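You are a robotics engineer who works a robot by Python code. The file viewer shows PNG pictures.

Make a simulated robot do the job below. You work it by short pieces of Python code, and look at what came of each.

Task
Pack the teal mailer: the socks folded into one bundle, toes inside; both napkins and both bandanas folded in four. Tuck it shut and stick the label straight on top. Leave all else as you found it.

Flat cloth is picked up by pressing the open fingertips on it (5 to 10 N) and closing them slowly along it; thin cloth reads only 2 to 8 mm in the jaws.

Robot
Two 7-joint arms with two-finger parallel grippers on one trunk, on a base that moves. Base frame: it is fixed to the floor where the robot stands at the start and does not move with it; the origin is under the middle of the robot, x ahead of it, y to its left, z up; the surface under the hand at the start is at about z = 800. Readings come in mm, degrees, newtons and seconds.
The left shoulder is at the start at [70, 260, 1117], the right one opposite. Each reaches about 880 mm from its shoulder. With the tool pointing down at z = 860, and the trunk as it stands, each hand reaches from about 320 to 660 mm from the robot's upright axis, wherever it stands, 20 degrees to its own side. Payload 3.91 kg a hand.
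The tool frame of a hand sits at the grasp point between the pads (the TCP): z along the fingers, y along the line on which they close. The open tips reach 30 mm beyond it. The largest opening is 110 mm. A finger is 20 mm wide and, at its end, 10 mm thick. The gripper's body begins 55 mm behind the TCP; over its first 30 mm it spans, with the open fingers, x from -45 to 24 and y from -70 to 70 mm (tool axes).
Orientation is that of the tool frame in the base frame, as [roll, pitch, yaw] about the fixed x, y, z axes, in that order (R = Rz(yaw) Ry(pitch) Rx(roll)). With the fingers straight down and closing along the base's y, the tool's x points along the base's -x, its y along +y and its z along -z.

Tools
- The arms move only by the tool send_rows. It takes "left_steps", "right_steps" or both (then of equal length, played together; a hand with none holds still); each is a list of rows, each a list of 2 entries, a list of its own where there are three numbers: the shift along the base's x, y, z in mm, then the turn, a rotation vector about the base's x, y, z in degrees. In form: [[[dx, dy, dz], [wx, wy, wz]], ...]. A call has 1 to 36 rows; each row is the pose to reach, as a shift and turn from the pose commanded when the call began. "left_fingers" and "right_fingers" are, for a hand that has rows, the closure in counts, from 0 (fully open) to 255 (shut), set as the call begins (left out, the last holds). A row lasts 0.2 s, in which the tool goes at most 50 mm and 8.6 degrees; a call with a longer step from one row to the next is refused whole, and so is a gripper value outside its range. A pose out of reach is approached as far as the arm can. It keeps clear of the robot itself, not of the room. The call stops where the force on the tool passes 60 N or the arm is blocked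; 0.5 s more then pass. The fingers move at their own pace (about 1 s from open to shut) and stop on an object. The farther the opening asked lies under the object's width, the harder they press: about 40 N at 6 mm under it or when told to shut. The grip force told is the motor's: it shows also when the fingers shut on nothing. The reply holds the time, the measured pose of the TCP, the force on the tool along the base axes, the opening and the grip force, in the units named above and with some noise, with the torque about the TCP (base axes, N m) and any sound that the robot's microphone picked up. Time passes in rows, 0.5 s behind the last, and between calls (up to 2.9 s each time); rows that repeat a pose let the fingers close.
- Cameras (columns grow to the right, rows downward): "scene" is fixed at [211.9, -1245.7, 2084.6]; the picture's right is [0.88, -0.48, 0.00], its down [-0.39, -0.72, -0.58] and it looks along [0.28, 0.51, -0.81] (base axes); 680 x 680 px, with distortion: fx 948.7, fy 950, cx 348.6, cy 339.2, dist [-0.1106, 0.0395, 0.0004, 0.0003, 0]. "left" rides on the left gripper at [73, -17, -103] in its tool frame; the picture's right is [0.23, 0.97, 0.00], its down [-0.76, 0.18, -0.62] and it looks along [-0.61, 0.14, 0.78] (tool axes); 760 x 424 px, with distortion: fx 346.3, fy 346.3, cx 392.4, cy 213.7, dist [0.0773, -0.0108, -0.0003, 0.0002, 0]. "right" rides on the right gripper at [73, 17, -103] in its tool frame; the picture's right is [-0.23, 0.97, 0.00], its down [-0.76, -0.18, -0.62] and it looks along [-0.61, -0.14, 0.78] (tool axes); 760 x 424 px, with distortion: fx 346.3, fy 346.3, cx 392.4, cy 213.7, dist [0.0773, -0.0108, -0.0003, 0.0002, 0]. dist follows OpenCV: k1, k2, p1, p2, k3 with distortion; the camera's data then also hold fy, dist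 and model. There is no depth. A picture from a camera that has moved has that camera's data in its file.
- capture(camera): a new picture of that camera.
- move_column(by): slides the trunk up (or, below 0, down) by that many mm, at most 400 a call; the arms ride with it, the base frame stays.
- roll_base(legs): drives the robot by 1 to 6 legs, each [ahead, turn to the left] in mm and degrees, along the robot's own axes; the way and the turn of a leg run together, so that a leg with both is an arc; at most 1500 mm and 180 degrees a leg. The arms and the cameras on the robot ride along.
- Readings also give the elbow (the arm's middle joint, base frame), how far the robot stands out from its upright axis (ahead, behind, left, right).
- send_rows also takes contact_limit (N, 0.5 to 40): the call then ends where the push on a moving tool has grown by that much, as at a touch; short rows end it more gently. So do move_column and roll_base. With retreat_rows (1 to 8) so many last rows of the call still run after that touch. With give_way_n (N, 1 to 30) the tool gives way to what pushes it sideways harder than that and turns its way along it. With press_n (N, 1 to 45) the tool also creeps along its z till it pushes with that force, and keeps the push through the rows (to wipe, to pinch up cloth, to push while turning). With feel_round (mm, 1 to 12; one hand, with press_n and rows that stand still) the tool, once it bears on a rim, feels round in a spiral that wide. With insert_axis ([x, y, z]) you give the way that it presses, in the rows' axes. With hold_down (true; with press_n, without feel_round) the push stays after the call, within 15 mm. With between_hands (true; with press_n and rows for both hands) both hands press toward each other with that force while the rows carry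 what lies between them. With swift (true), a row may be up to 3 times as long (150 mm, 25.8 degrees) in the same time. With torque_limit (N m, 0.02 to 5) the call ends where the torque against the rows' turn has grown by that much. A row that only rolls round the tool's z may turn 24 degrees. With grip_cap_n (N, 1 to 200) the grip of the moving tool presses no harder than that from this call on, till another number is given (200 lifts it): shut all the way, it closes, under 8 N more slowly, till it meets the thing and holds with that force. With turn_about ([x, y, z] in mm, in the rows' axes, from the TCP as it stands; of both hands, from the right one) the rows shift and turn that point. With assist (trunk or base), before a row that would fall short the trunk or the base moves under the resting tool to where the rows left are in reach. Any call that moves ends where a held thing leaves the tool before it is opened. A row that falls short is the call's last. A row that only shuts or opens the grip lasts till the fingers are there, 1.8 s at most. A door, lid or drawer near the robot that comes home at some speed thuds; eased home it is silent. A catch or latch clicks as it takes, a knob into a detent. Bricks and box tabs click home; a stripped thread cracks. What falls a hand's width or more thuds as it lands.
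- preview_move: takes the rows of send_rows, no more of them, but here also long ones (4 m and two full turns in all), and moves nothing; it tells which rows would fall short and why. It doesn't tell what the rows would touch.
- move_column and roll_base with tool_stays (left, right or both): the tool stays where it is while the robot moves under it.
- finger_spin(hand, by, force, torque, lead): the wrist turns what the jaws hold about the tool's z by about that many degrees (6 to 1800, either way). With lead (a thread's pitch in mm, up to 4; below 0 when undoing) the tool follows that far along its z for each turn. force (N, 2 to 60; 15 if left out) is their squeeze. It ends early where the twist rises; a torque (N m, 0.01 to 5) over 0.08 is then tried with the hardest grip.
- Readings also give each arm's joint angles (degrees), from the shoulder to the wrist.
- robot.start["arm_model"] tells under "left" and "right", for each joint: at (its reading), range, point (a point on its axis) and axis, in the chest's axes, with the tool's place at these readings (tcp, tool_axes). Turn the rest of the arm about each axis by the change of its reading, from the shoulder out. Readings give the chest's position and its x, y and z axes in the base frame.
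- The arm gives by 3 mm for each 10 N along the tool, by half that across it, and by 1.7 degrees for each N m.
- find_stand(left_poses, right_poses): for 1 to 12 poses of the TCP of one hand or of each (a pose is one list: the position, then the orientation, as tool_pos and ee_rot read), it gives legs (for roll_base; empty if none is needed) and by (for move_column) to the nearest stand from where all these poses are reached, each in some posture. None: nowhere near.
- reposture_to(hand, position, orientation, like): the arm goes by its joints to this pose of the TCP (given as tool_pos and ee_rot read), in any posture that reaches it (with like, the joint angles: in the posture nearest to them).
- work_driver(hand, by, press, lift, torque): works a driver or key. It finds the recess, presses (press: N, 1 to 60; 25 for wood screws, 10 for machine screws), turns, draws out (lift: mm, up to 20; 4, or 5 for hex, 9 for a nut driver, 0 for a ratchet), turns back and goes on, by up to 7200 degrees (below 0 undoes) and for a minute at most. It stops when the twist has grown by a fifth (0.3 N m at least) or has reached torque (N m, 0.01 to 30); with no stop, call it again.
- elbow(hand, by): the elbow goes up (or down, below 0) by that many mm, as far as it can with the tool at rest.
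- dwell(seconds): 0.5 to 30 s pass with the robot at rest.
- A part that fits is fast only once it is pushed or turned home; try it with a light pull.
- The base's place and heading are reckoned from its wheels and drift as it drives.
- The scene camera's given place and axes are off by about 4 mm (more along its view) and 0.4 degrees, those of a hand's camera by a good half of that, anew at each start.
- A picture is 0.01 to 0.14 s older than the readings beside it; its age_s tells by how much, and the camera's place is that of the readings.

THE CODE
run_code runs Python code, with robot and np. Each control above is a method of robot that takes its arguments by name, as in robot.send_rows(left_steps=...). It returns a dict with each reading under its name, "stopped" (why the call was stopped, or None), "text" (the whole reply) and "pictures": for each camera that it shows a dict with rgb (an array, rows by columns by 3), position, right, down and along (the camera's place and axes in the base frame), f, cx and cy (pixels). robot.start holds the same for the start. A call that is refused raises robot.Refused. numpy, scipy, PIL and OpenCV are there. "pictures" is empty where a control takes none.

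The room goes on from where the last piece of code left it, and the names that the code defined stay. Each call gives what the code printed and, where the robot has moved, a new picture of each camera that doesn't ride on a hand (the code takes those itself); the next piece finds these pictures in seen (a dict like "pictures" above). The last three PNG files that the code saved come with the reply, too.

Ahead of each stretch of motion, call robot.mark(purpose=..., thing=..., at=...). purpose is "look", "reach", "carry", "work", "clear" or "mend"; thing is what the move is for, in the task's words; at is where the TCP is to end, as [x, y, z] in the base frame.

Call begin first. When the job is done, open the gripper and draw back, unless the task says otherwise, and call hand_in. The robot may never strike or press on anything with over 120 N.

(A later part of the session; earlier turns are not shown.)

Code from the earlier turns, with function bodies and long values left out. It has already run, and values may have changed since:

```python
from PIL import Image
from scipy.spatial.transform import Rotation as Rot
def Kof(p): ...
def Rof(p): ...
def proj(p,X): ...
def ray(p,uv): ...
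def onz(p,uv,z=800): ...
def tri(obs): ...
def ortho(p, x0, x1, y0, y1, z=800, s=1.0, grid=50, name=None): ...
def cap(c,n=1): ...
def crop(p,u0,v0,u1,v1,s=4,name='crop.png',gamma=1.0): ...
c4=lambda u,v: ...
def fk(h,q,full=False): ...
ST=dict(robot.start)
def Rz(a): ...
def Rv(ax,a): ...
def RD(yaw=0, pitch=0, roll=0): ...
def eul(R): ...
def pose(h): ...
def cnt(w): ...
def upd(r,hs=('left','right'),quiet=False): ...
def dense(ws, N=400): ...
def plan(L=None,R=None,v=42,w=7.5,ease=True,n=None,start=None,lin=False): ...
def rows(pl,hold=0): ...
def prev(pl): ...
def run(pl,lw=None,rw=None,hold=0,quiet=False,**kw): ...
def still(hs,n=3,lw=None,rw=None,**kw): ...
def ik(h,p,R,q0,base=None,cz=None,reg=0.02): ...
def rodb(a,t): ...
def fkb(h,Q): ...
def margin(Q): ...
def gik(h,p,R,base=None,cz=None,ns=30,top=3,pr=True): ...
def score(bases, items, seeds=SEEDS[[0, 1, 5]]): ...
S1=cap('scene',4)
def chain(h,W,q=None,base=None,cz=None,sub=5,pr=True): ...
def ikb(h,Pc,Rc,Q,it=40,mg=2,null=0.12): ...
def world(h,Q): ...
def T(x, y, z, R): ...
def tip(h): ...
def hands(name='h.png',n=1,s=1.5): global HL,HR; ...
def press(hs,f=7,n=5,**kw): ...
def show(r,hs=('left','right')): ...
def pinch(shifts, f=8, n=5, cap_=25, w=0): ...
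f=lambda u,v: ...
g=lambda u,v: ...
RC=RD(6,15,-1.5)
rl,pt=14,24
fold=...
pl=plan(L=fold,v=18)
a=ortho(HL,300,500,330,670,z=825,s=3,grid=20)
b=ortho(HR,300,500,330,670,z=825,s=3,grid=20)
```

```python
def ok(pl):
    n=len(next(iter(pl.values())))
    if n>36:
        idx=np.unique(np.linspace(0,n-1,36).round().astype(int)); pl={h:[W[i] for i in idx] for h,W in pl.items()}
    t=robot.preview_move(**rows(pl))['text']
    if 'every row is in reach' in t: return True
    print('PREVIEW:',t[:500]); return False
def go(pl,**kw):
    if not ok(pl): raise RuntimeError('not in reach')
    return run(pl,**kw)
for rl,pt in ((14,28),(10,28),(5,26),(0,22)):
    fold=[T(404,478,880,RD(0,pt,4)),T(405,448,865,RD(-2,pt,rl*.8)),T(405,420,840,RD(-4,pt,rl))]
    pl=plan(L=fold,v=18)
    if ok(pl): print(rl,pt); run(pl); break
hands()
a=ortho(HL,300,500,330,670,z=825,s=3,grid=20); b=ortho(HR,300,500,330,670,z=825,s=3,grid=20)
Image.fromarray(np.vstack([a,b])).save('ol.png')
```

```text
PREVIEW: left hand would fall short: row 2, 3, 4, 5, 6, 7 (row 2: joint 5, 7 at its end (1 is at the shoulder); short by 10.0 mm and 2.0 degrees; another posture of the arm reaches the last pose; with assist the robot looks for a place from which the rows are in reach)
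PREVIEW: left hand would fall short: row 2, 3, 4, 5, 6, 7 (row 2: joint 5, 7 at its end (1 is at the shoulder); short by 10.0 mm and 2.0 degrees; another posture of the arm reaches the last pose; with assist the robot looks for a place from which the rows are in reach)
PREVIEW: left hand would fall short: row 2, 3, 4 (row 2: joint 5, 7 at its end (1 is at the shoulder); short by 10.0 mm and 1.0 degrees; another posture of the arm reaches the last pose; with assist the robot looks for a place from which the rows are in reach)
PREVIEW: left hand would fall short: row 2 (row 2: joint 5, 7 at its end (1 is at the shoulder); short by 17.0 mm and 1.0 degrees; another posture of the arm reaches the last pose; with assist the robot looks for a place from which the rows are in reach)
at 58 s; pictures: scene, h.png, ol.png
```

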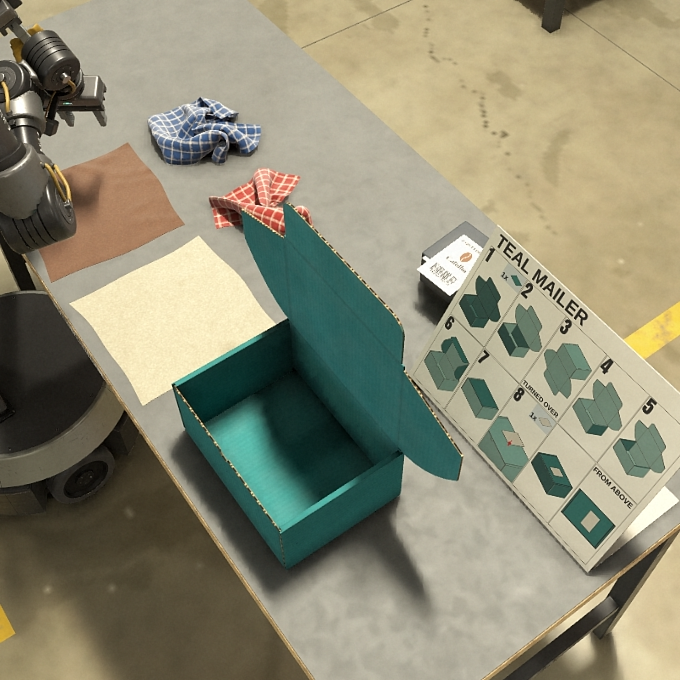

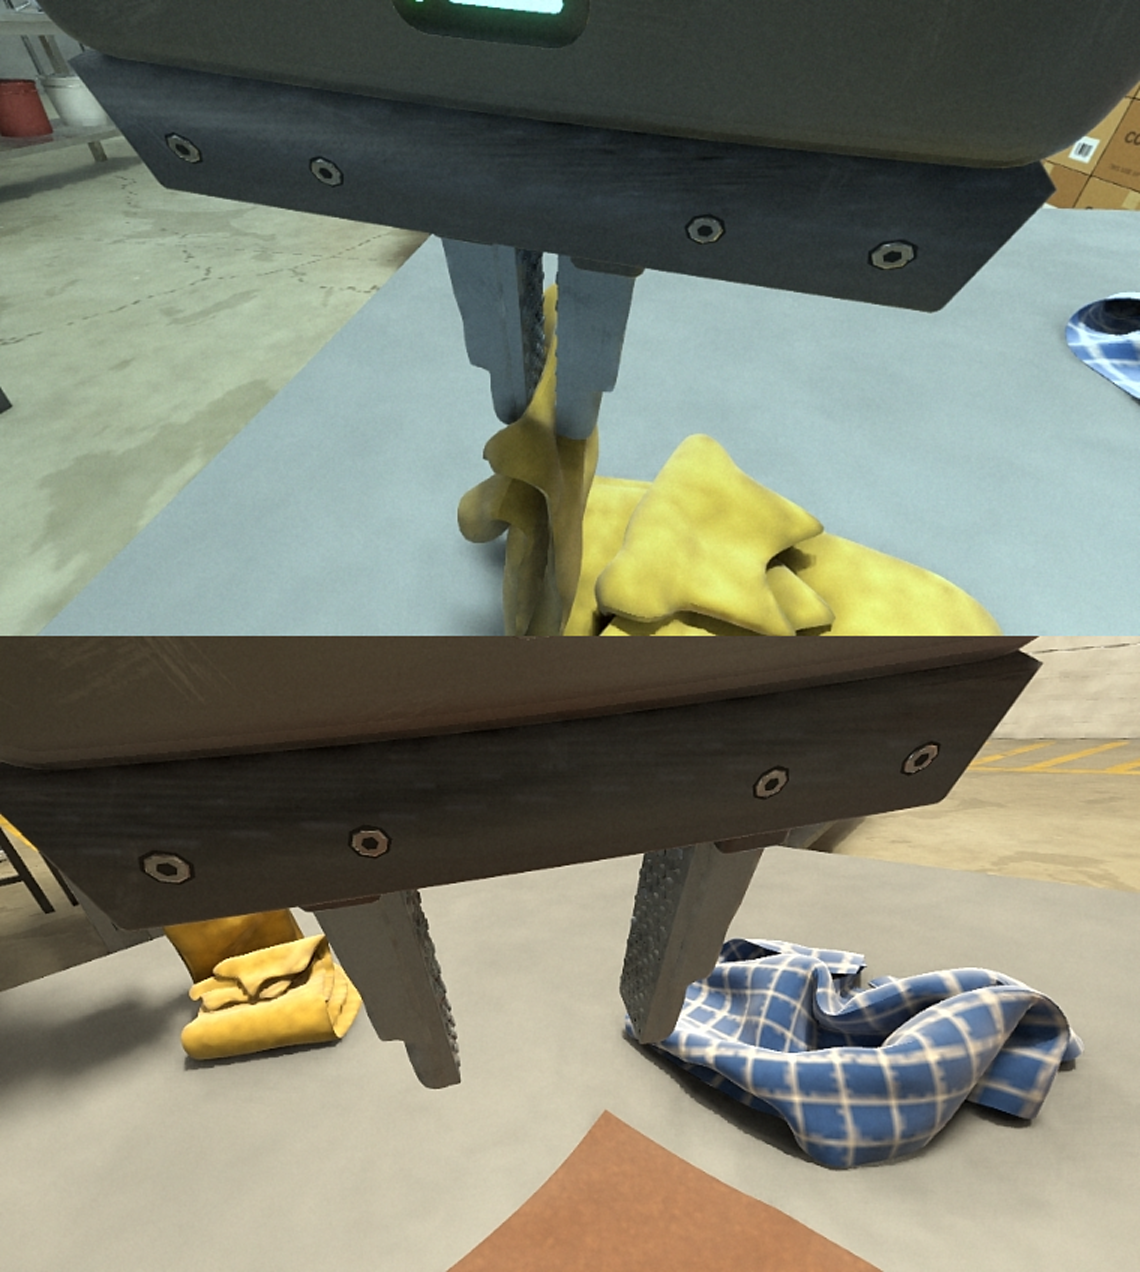

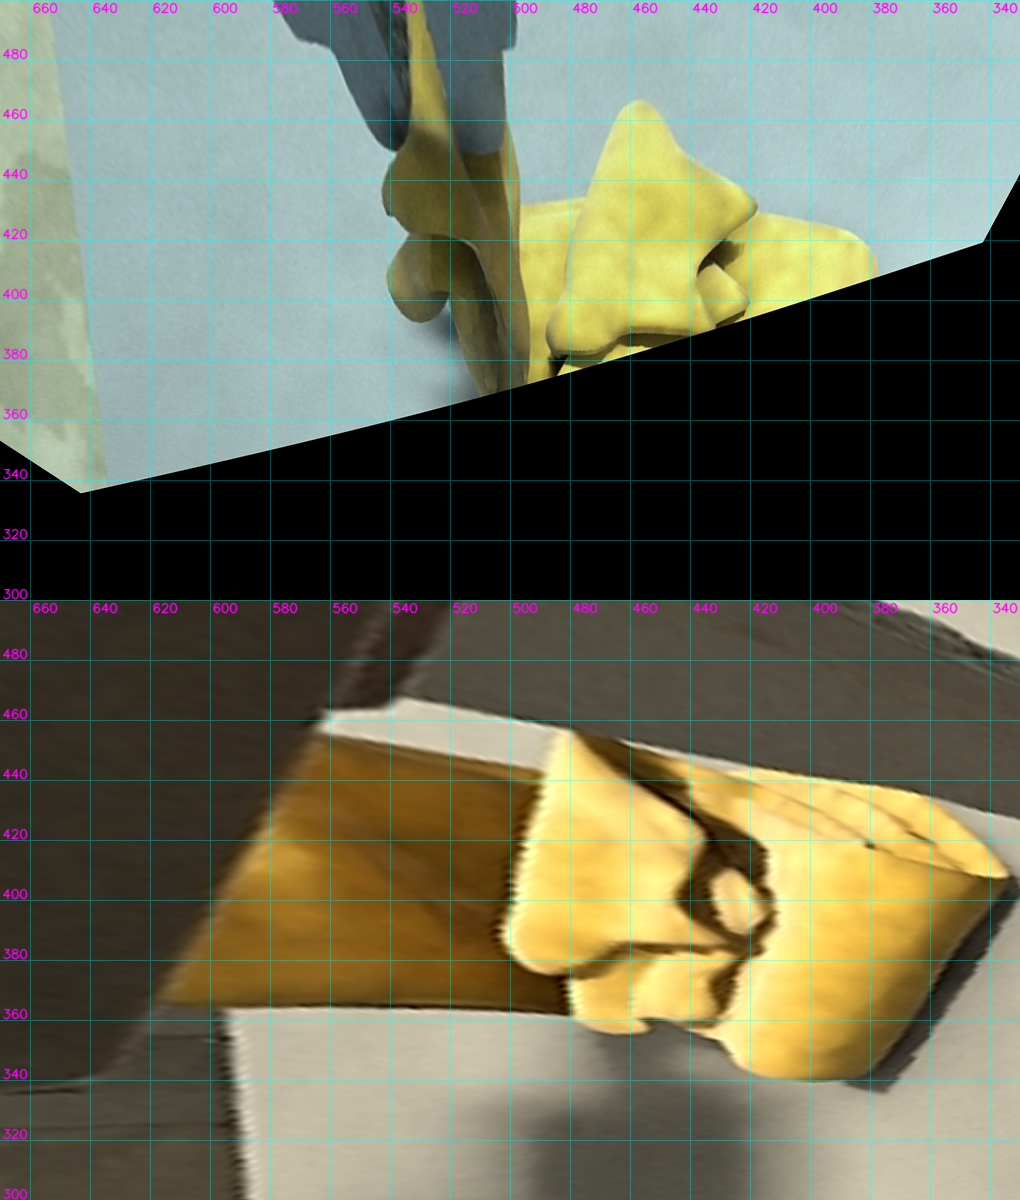

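```python
def selfmotion(h,q,sgn,n=60,step=3):
    q=np.array(q,float)[None]; t0,R0_,_,_=fkb(h,q); last=None; out=[]
    for i in range(n):
        t,R,pts,ax=fkb(h,q); J=np.concatenate([np.cross(ax,t[:,None]-pts),200*ax],2)[0].T
        v=np.linalg.svd(J)[2][-1]
        if last is None: v=v*sgn*np.sign(fkb(h,q+v)[2][0,3,2]-pts[0,3,2])
        elif v@last<0: v=-v
        last=v; q=q+step*v
        for k in range(3):
            t,R,pts,ax=fkb(h,q); J=np.concatenate([np.cross(ax,t[:,None]-pts),200*ax],2)[0].T
            e=np.r_[(t0-t)[0],200*Rot.from_matrix(R0_[0]@R[0].T).as_rotvec()]; q=q+np.degrees(np.linalg.pinv(J)@e)
        out.append(q[0].copy())
    return np.array(out)
Q=selfmotion('left',ST['left_joint angles'],-1,100); print(np.c_[Q,world('left',Q)[2][:,3]][::6].round())
for rl,pt,yw in ((14,24,-4),(6,24,-4),(0,22,-4),(0,22,-10),(10,30,-12)):
    fold=[T(404,482,876,RD(yw*.6,pt,-3)),T(405,452,862,RD(yw,pt,min(rl,0))),T(405,420,840,RD(yw,pt,rl))]
    print(rl,pt,yw,ok(plan(L=fold,v=18)))
```

```text
[[  52.   34.  -98.  124.  -85.  -64.  172.  322.  720. 1186.]
 [  44.   35.  -85.  124.  -94.  -66.  170.  293.  717. 1156.]
 [  35.   34.  -73.  124. -104.  -67.  169.  266.  705. 1127.]
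 [  28.   31.  -61.  123. -114.  -69.  169.  242.  686. 1099.]
 [  22.   27.  -50.  122. -126.  -70.  171.  222.  659. 1075.]
 [  17.   21.  -41.  122. -139.  -72.  175.  208.  626. 1054.]
 [  14.   16.  -35.  121. -153.  -73.  182.  199.  593. 1040.]
 [  11.   12.  -31.  121. -168.  -73.  191.  193.  563. 1030.]
 [   9.    7.  -28.  121. -182.  -74.  201.  186.  534. 1023.]
 [   7.    3.  -25.  121. -196.  -73.  210.  177.  505. 1019.]
 [   4.   -2.  -21.  121. -210.  -72.  219.  166.  472. 1017.]
 [   1.   -8.  -15.  122. -225.  -71.  225.  156.  434. 1018.]
 [  -1.  -15.   -8.  123. -238.  -69.  229.  153.  390. 1026.]
 [  -2.  -23.    1.  123. -252.  -68.  230.  158.  345. 1042.]
 [  -1.  -31.   12.  124. -264.  -66.  229.  174.  302. 1064.]
 [   3.  -39.   23.  124. -274.  -64.  227.  197.  269. 1091.]
 [   8.  -45.   35.  125. -284.  -63.  225.  225.  245. 1120.]]
PREVIEW: left hand would fall short: row 6, 7 (row 6: joint 5, 7 at its end (1 is at the shoulder); short by 16.0 mm and 6.0 degrees; another posture of the arm reaches the last pose; with assist the robot looks for a place from which the rows are in reach)
14 24 -4 False
PREVIEW: left hand would fall short: row 7 (row 7: joint 5, 7 at its end (1 is at the shoulder); short by 4.0 mm and 1.0 degrees; another posture of the arm reaches the last pose; with assist the robot looks for a place from which the rows are in reach)
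6 24 -4 False
0 22 -4 True
0 22 -10 True
10 30 -12 True
at 58 s; pictures: scene
```

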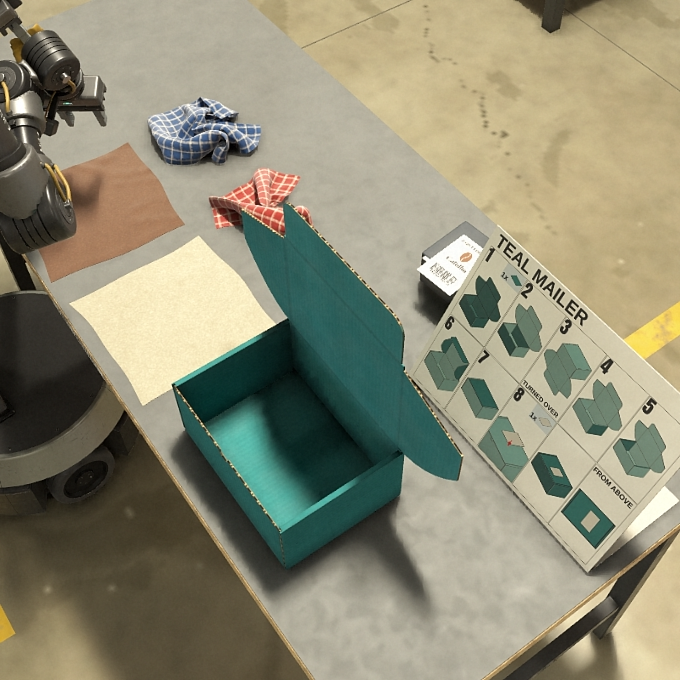

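```python
for rl,pt,yw in ((4,25,-7),(0,22,-4)):
    fold=[T(404,482,876,RD(yw*.6,pt,-3)),T(405,452,862,RD(yw,pt,0)),T(405,420,838,RD(yw,pt,rl))]
    pl=plan(L=fold,v=18)
    if ok(pl): print(rl,pt,yw); run(pl); break
hands()
a=ortho(HL,300,500,300,600,z=825,s=3,grid=20); b=ortho(HR,300,500,300,600,z=825,s=3,grid=20)
Image.fromarray(np.vstack([a,b])).save('ol.png')
```

```text
4 25 -7
  left [391.3 418.9 869.6] [176.   25.2 173.1] F [-0.2  0.8  0.3] w 6.3 g 25.6 q [ 39  30 -92 117 -59 -76 135]
  t 59.7 stopped None |
at 60 s; pictures: scene, h.png, ol.png
```

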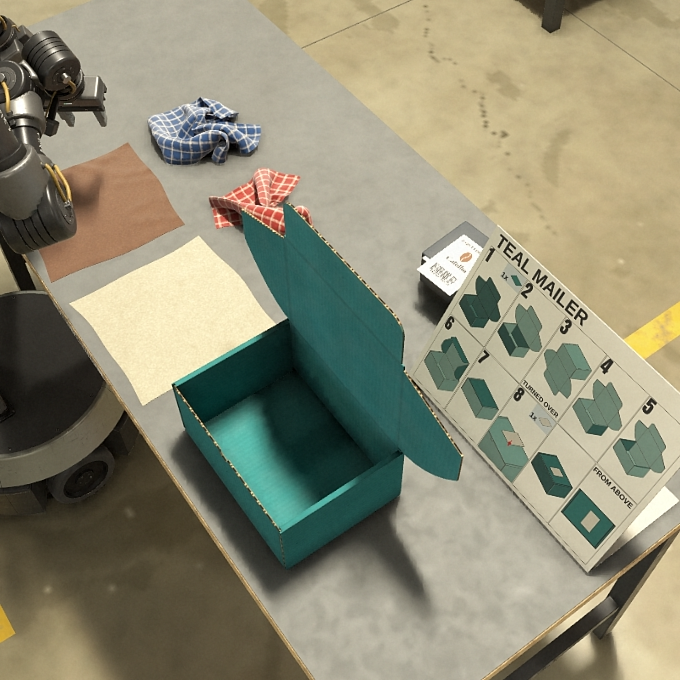

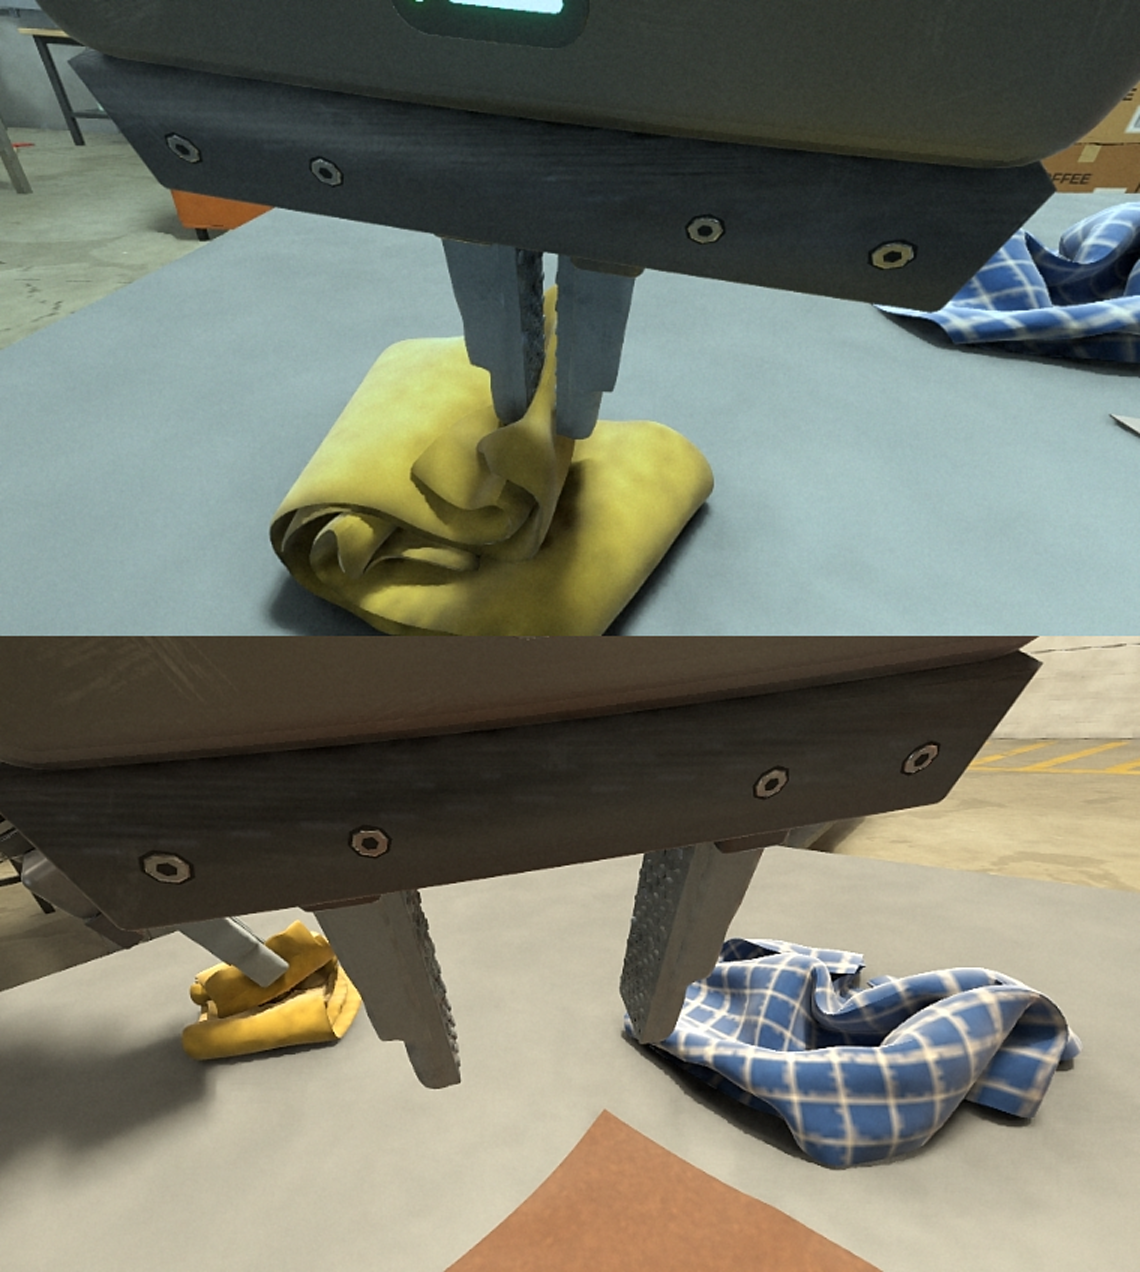

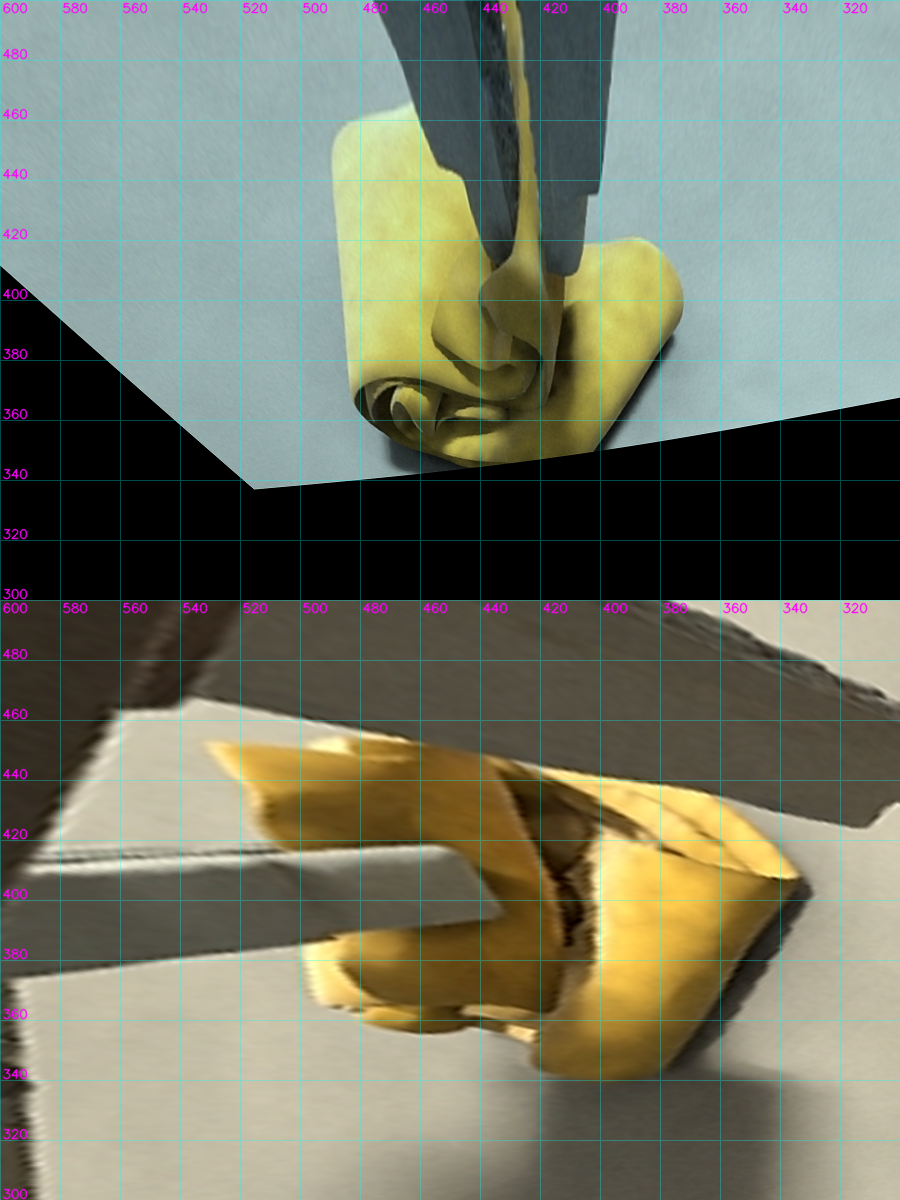

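```python
RF=RD(-8,25,2)
robot.mark(purpose='clear',thing='sock bundle',at=T(385,380,900,RD(-10,25,-8))[0].tolist())
go(plan(L=[T(403,411,833,RF)],v=12))
go(plan(L=[T(401,392,833,RF),T(398,362,833,RD(-9,25,0)),T(390,350,850,RD(-10,25,-3)),T(360,375,900,RD(-10,25,-8))],v=15),lw=36)
hands()
a=ortho(HL,300,500,300,600,z=825,s=3,grid=20); b=ortho(HR,300,500,300,600,z=825,s=3,grid=20)
Image.fromarray(np.vstack([a,b])).save('ol.png')
```

```text
left [391.1 412.3 864.1] [177.8  25.  172.1] F [0.  0.6 0.4] w 6.3 g 25.9 q [  44   30 -102  116  -45  -72  128]
  t 60.7 stopped None | 
  left [348.4 380.7 931.1] [-172.    25.   169.7] F [-0.2  0.2  0.4] w 35.3 g 0.1 q [  48   28 -100  132  -71  -70  155]
  t 63.3 stopped None |
at 63 s; pictures: scene, h.png, ol.png
```

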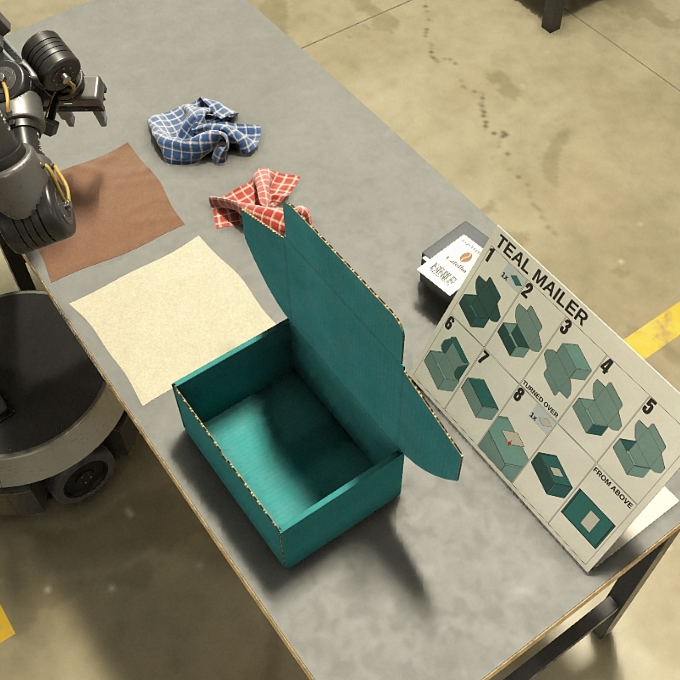

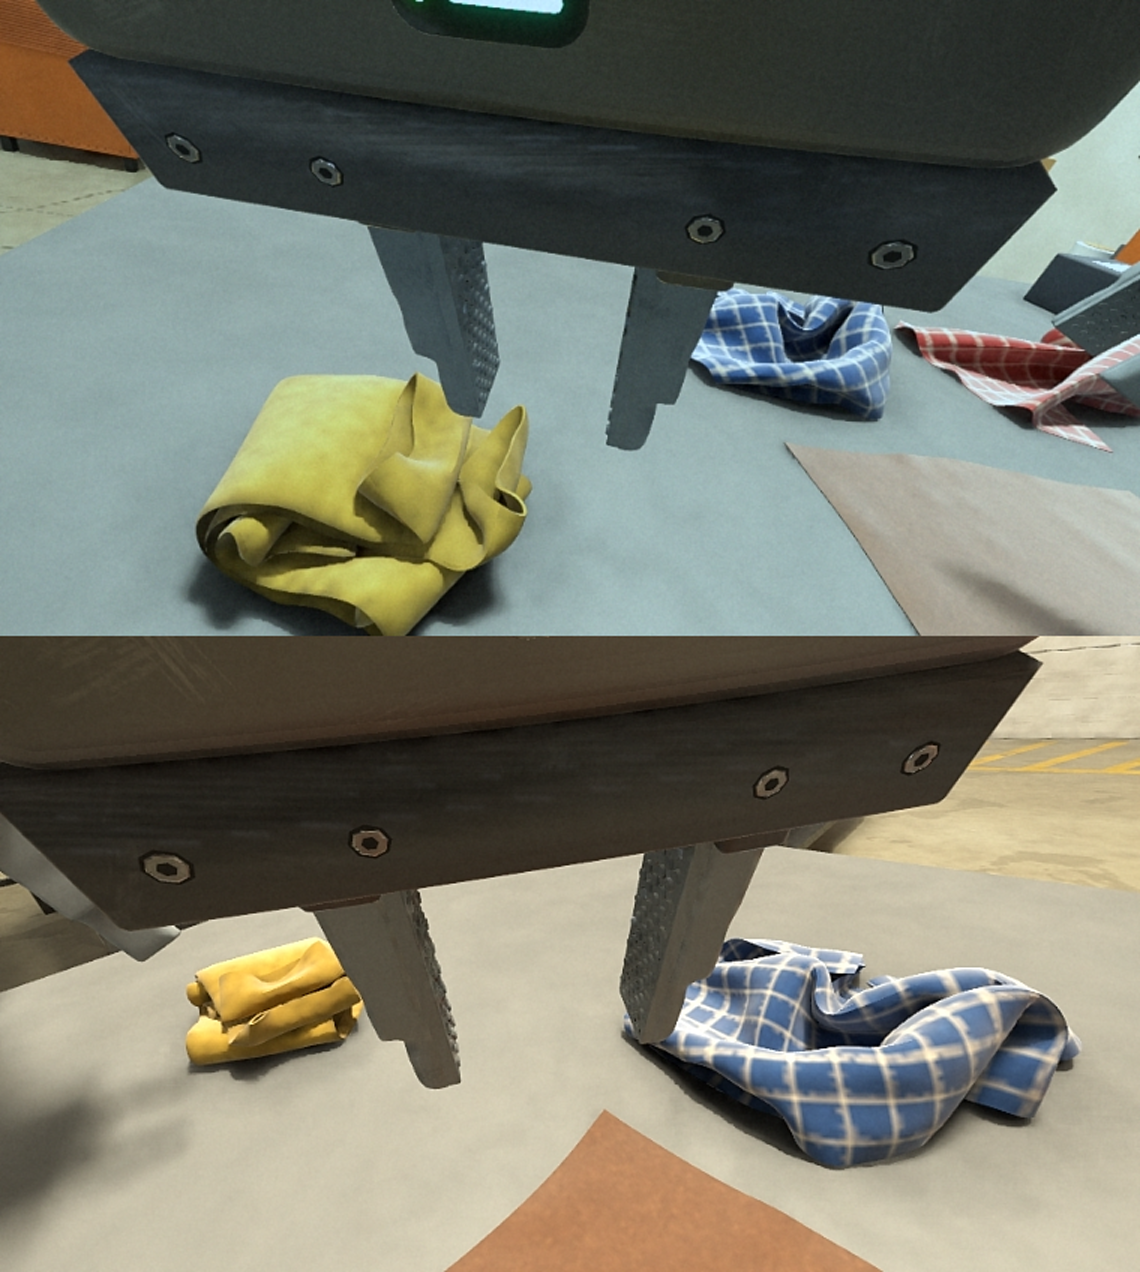

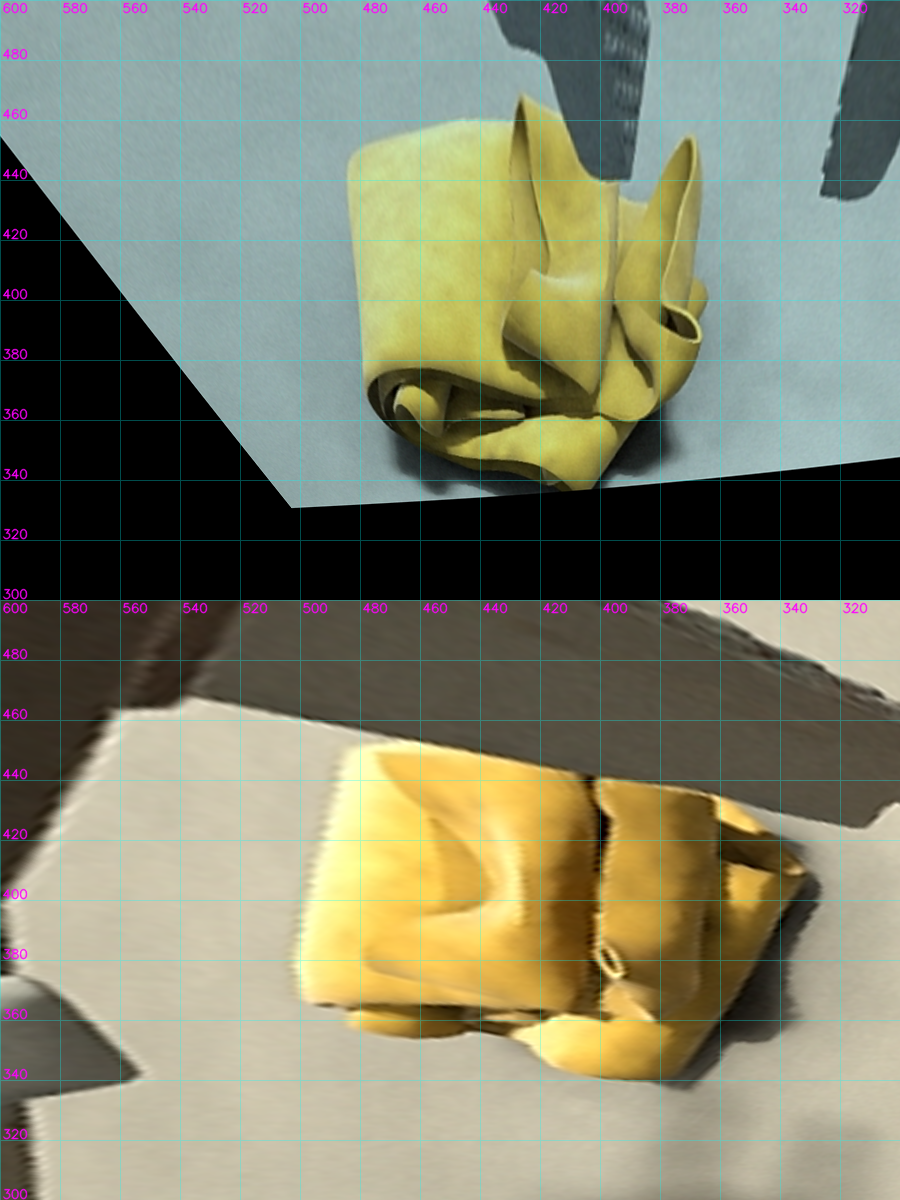

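```python
RB=RD(90,20)
robot.mark(purpose='reach',thing='sock bundle',at=T(401,446,803,RB)[0].tolist())
pl=plan(L=[T(340,500,915,RD(-25,20,-8)),T(315,620,925,RD(-50,15,-5)),T(310,660,925,RD(-60,12,-5))],
        R=[T(415,220,915,RD(70,22)),T(405,350,895,RD(84,22)),T(401,428,868,RB)],v=42)
chain('left',pl['left'][::4]+pl['left'][-1:]);
go(pl,lw=46,rw=110)
hands()
a=ortho(HR,300,500,330,560,z=805,s=3,grid=20); b=ortho(HR,300,500,330,560,z=830,s=3,grid=20)
Image.fromarray(np.hstack([a,b])).save('ol.png')
b0=np.array(ST['robot x, y, heading'])
for uv in ((15,412),(0,385),(0,422)): print(Rz(-b0[2])@(onz(S1,[uv],300)[0]-[b0[0],b0[1],0]))
```

```text
left [346. 402. 934.] q [  51   36 -105  134  -49  -67  133] err 0.0 m 10 elbow [ 311.  723. 1182.]
left [324. 556. 951.] q [ 51  67 -96 132 -43 -33  88] err 0.0 m 9 elbow [ 174.  836. 1279.]
left [309. 661. 956.] q [ 57  76 -95 122 -53 -14  57] err 0.0 m 14 elbow [ 136.  852. 1324.]
left [309. 667. 956.] q [ 59  76 -96 121 -54 -14  55] err 0.0 m 22 elbow [ 138.  853. 1326.]
PREVIEW: right hand would fall short: row 8, 9, 10 (row 8: the arm would meet the robot's body; short by 23.0 mm and 2.0 degrees; another posture of the arm reaches the last pose; with assist the robot looks for a place from which the rows are in reach)
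Traceback (most recent call last):
  File "code28", line 7, in <module>
    go(pl,lw=46,rw=110)
    ~~^^^^^^^^^^^^^^^^^
  File "code24", line 10, in go
    if not ok(pl): raise RuntimeError('not in reach')
                   ^^^^^^^^^^^^^^^^^^^^^^^^^^^^^^^^^^
RuntimeError: not in reach
at 63 s; pictures: scene
```

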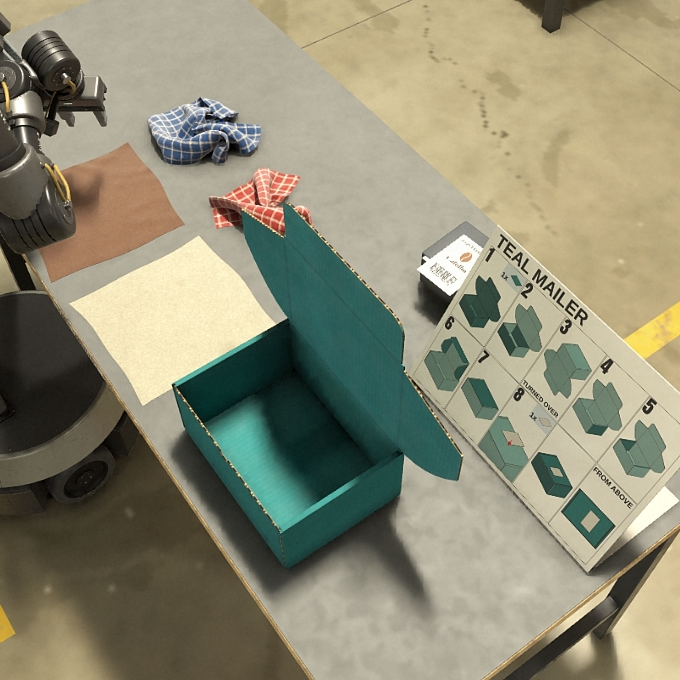

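```python
b0=np.array(ST['robot x, y, heading'])
crop(S1,0,280,160,530,s=5,name='c.png',gamma=.5)
for uv in ((15,412),(0,385),(0,422),(0,455),(100,385)): print(uv,[Rz(-b0[2])@(onz(S1,[uv],z)[0]-[b0[0],b0[1],0]) for z in (250,300)])
print(ST['stands out'],ST['right_elbow'],ST['left_elbow'])
```

```text
(15, 412) [array([ -48.5, -112.7,  250. ]), array([ -52.1, -149.2,  300. ])]
(0, 385) [array([-40. , -24.2, 250. ]), array([-43.9, -63. , 300. ])]
(0, 422) [array([ -88.3, -113.9,  250. ]), array([ -90.8, -150.3,  300. ])]
(0, 455) [array([-129.4, -190.1,  250. ]), array([-130.9, -224.4,  300. ])]
(100, 385) [array([ 141.5, -176.9,  250. ]), array([ 132.7, -211.6,  300. ])]
[400.0, 280.0, 480.0, 470.0] [258.0, -153.0, 1037.0] [328.0, 680.0, 1153.0]
at 63 s; pictures: c.png
```

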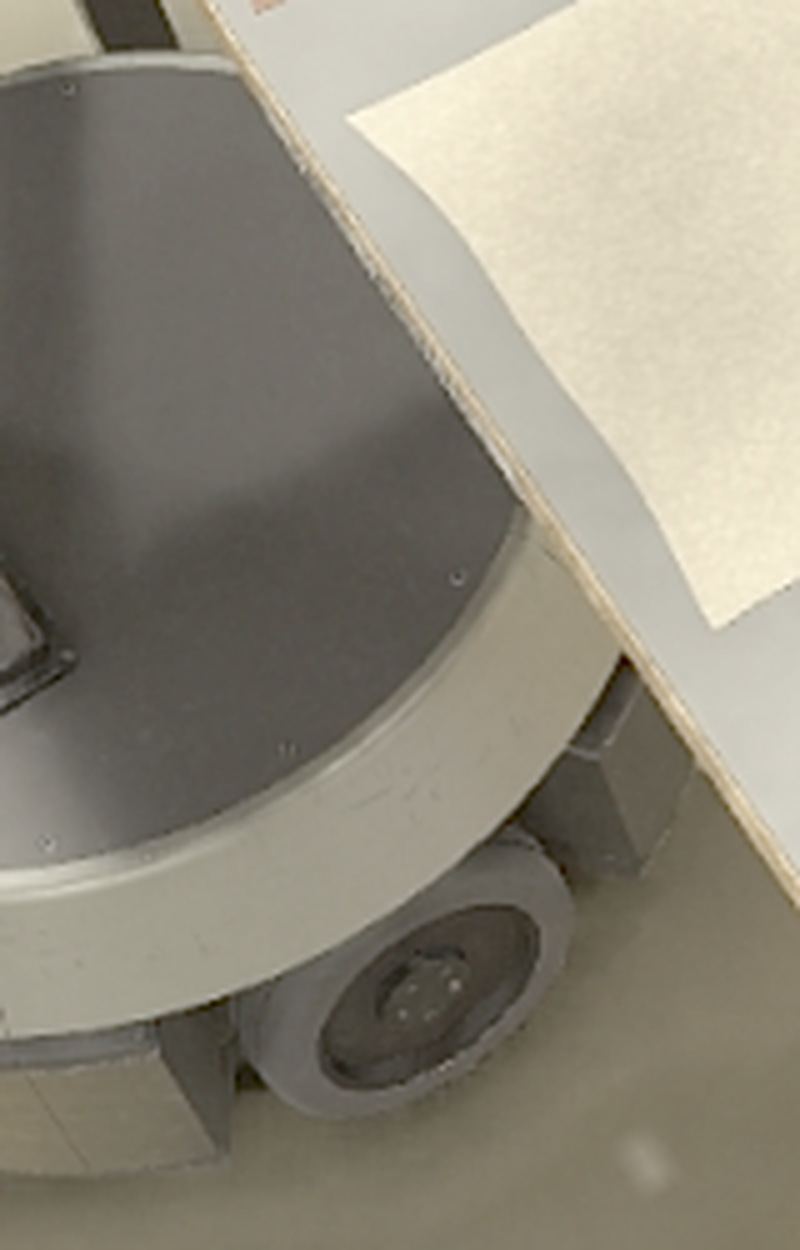

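```python
robot.mark(purpose='reach',thing='sock bundle',at=T(401,446,803,RB)[0].tolist())
upd(robot.roll_base(legs=[[0,50]])); print(ST['robot x, y, heading'])
go(plan(R=[T(398,425,875,RD(92,18))],v=35),rw=110)
hands()
a=ortho(HR,300,500,330,560,z=805,s=3,grid=20); b=ortho(HR,300,500,330,560,z=830,s=3,grid=20)
Image.fromarray(np.hstack([a,b])).save('ol.png')
```

```text
left [130.2 516.7 930.6] [-171.9   25.  -140.5] F [-0.3  0.2  0.3] w 35.3 g 0.1 q [  48   28 -100  132  -71  -70  155]
  right [361.2 409.3 950.9] [-180.    21.8  -70.5] F [0.1 0.4 0.1] w 49.8 g 0.0 q [  0  25 -60 135  68 -97 -50]
  t 66.5 stopped None | 
[92.0, 212.5, 61.4]
  right [398.  415.6 906.6] [179.8  18.1 -87.8] F [0.1 0.2 0.1] w 109.9 g 0.2 q [ -5  19 -48 126  68 -92 -46]
  t 67.8 stopped None |
at 68 s; pictures: scene, h.png, ol.png
```

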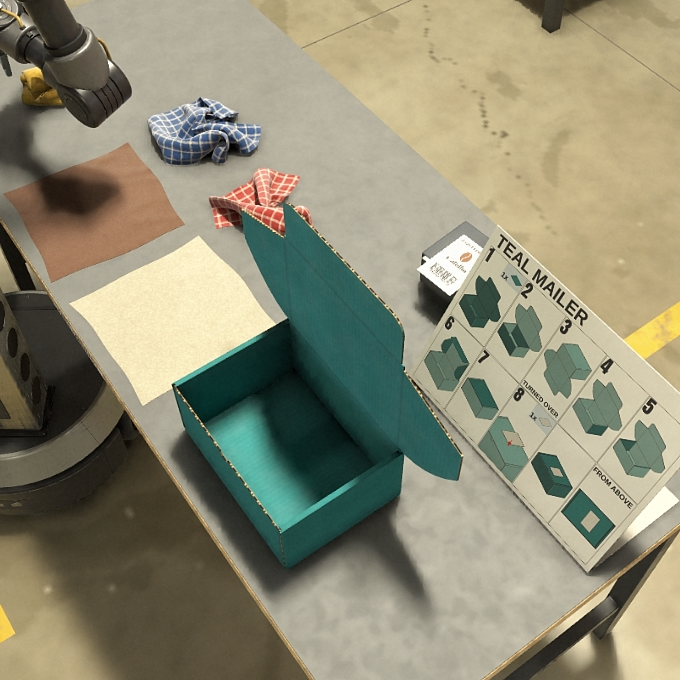

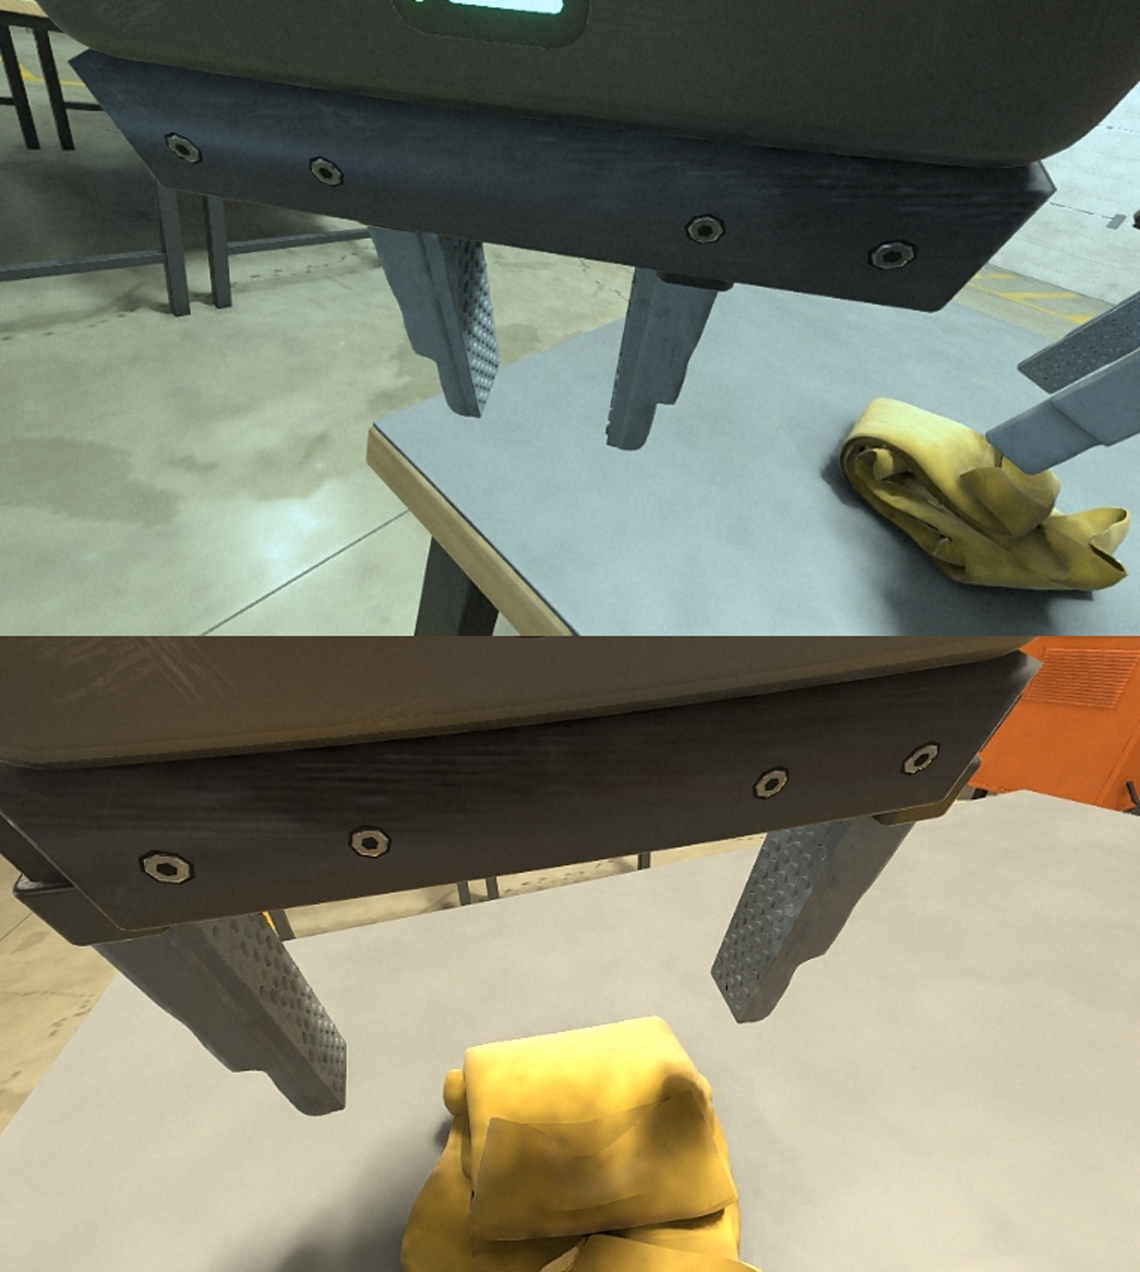

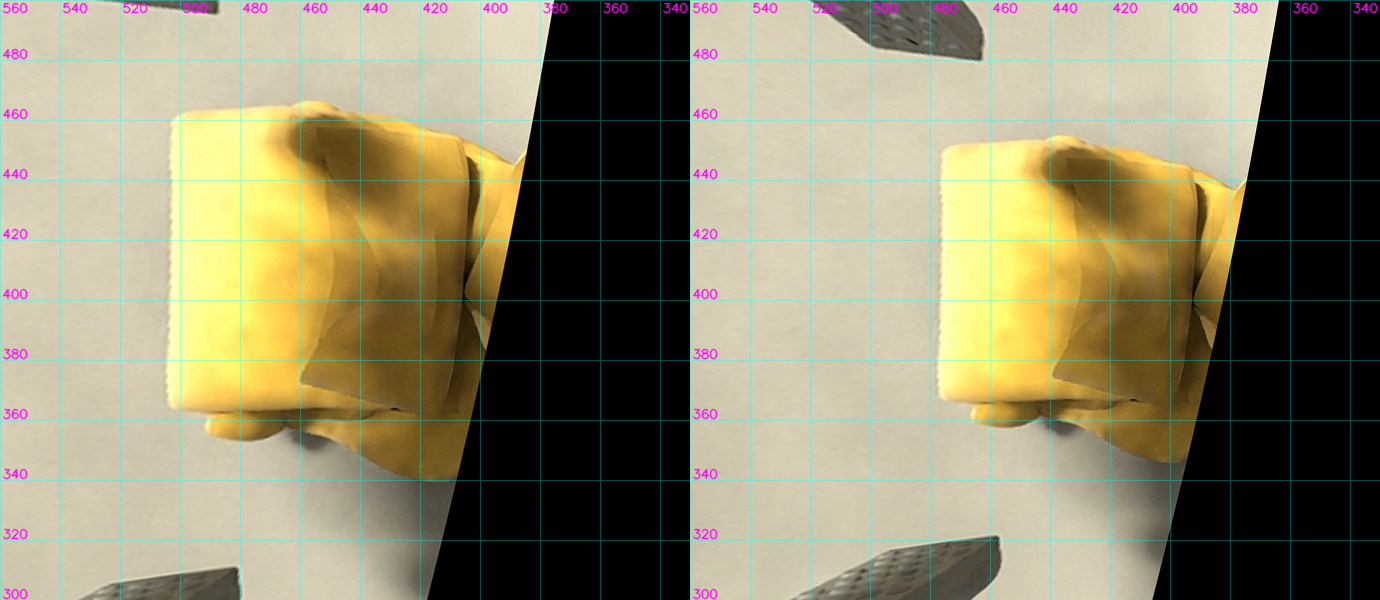

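```python
RB=RD(90,9)
go(plan(R=[T(401,436,845,RD(90,12)),T(401,437,802.5,RB)],v=25))
r=still(('right',),2,rw=0,grip_cap_n=7)
hands()
```

```text
right [400.3 432.3 834.2] [-179.9    9.   -90.1] F [0.1 0.1 0.4] w 109.9 g 0.0 q [ -6   5 -34 107  65 -89 -58]
  t 69.2 stopped None | 
  right [401.5 432.7 834.3] [-179.7    8.9  -90. ] F [0.2 0.1 1.9] w 32.7 g 4.3 q [ -6   5 -35 107  65 -89 -58]
  t 75.2 stopped None |
at 76 s; pictures: scene, h.png
```

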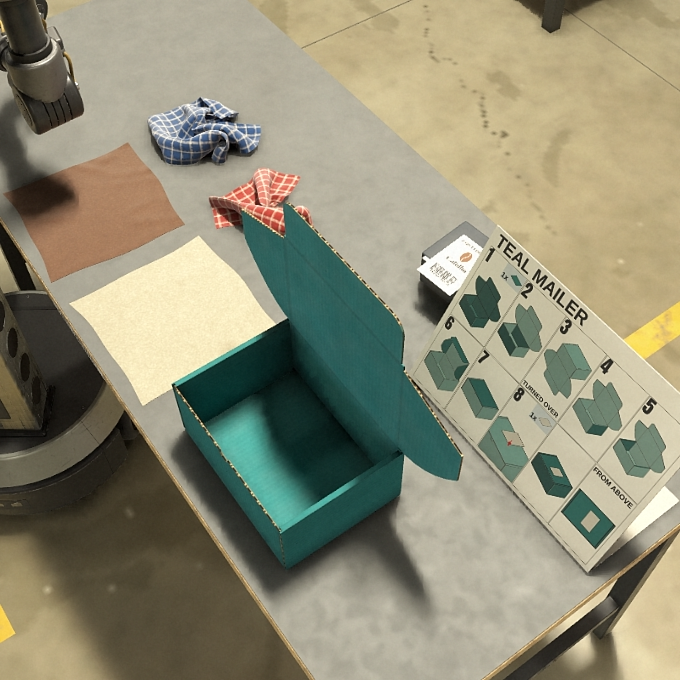

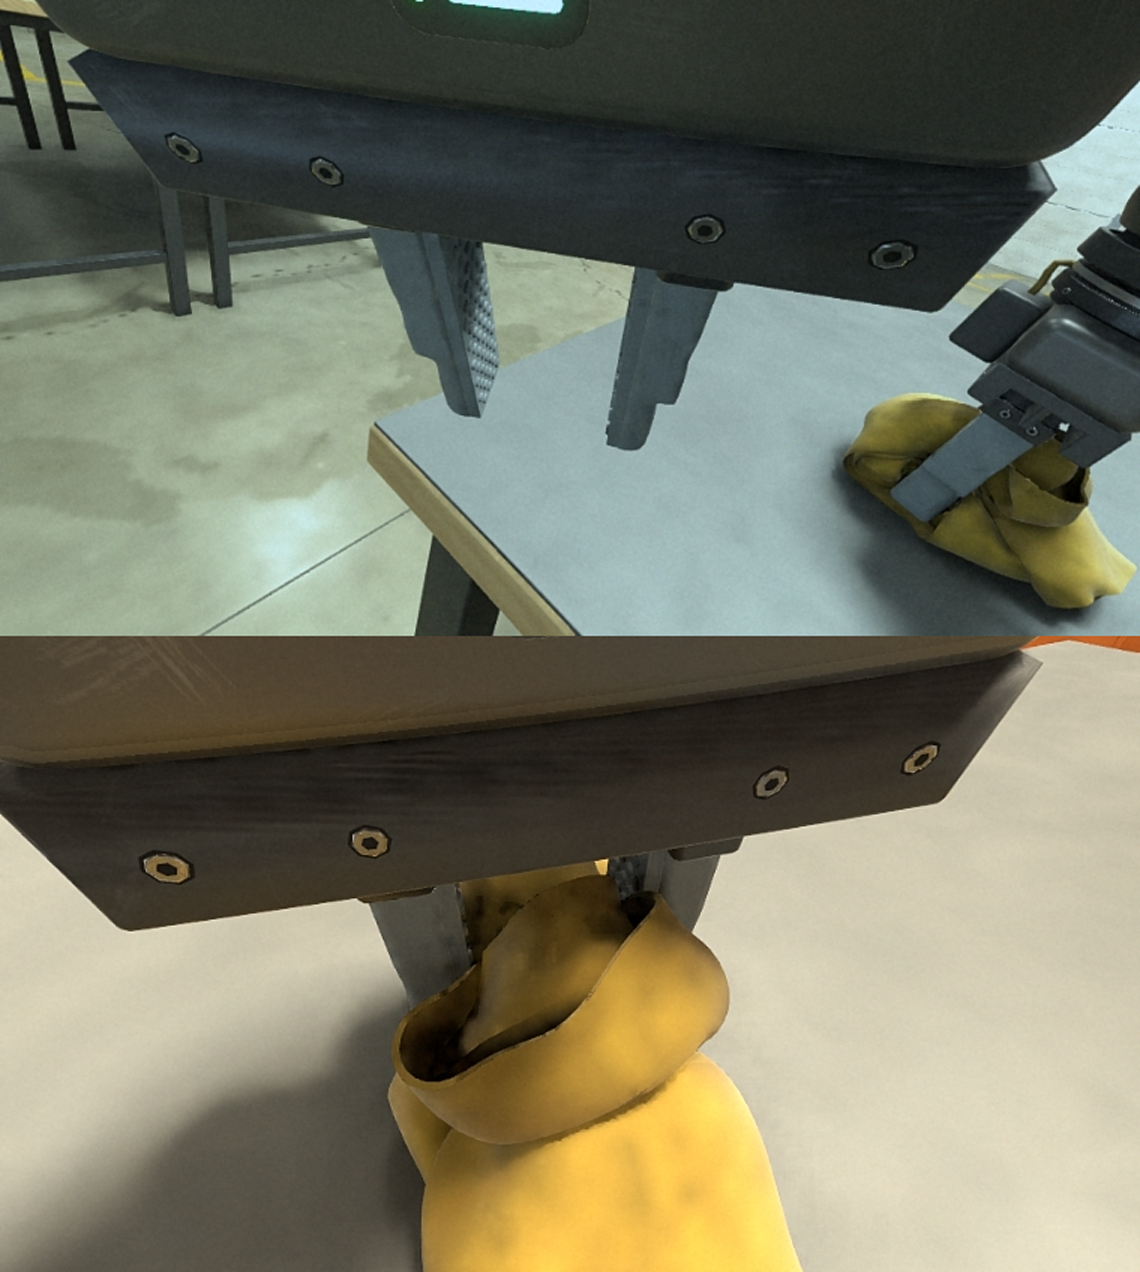

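```python
robot.mark(purpose='carry',thing='sock bundle to the mailer',at=[480,-650,850])
go(plan(R=[T(401,436,850,RD(88,11)),T(400,425,905,RD(80,20))],v=25))
hands()
```

```text
right [397.9 415.  936.7] [ 179.8   20.  -100.2] F [ 0.2 -0.2 -0.4] w 25.1 g 4.7 q [  8  33 -69 132  55 -93   0]
  t 77.5 stopped None |
at 78 s; pictures: scene, h.png
```

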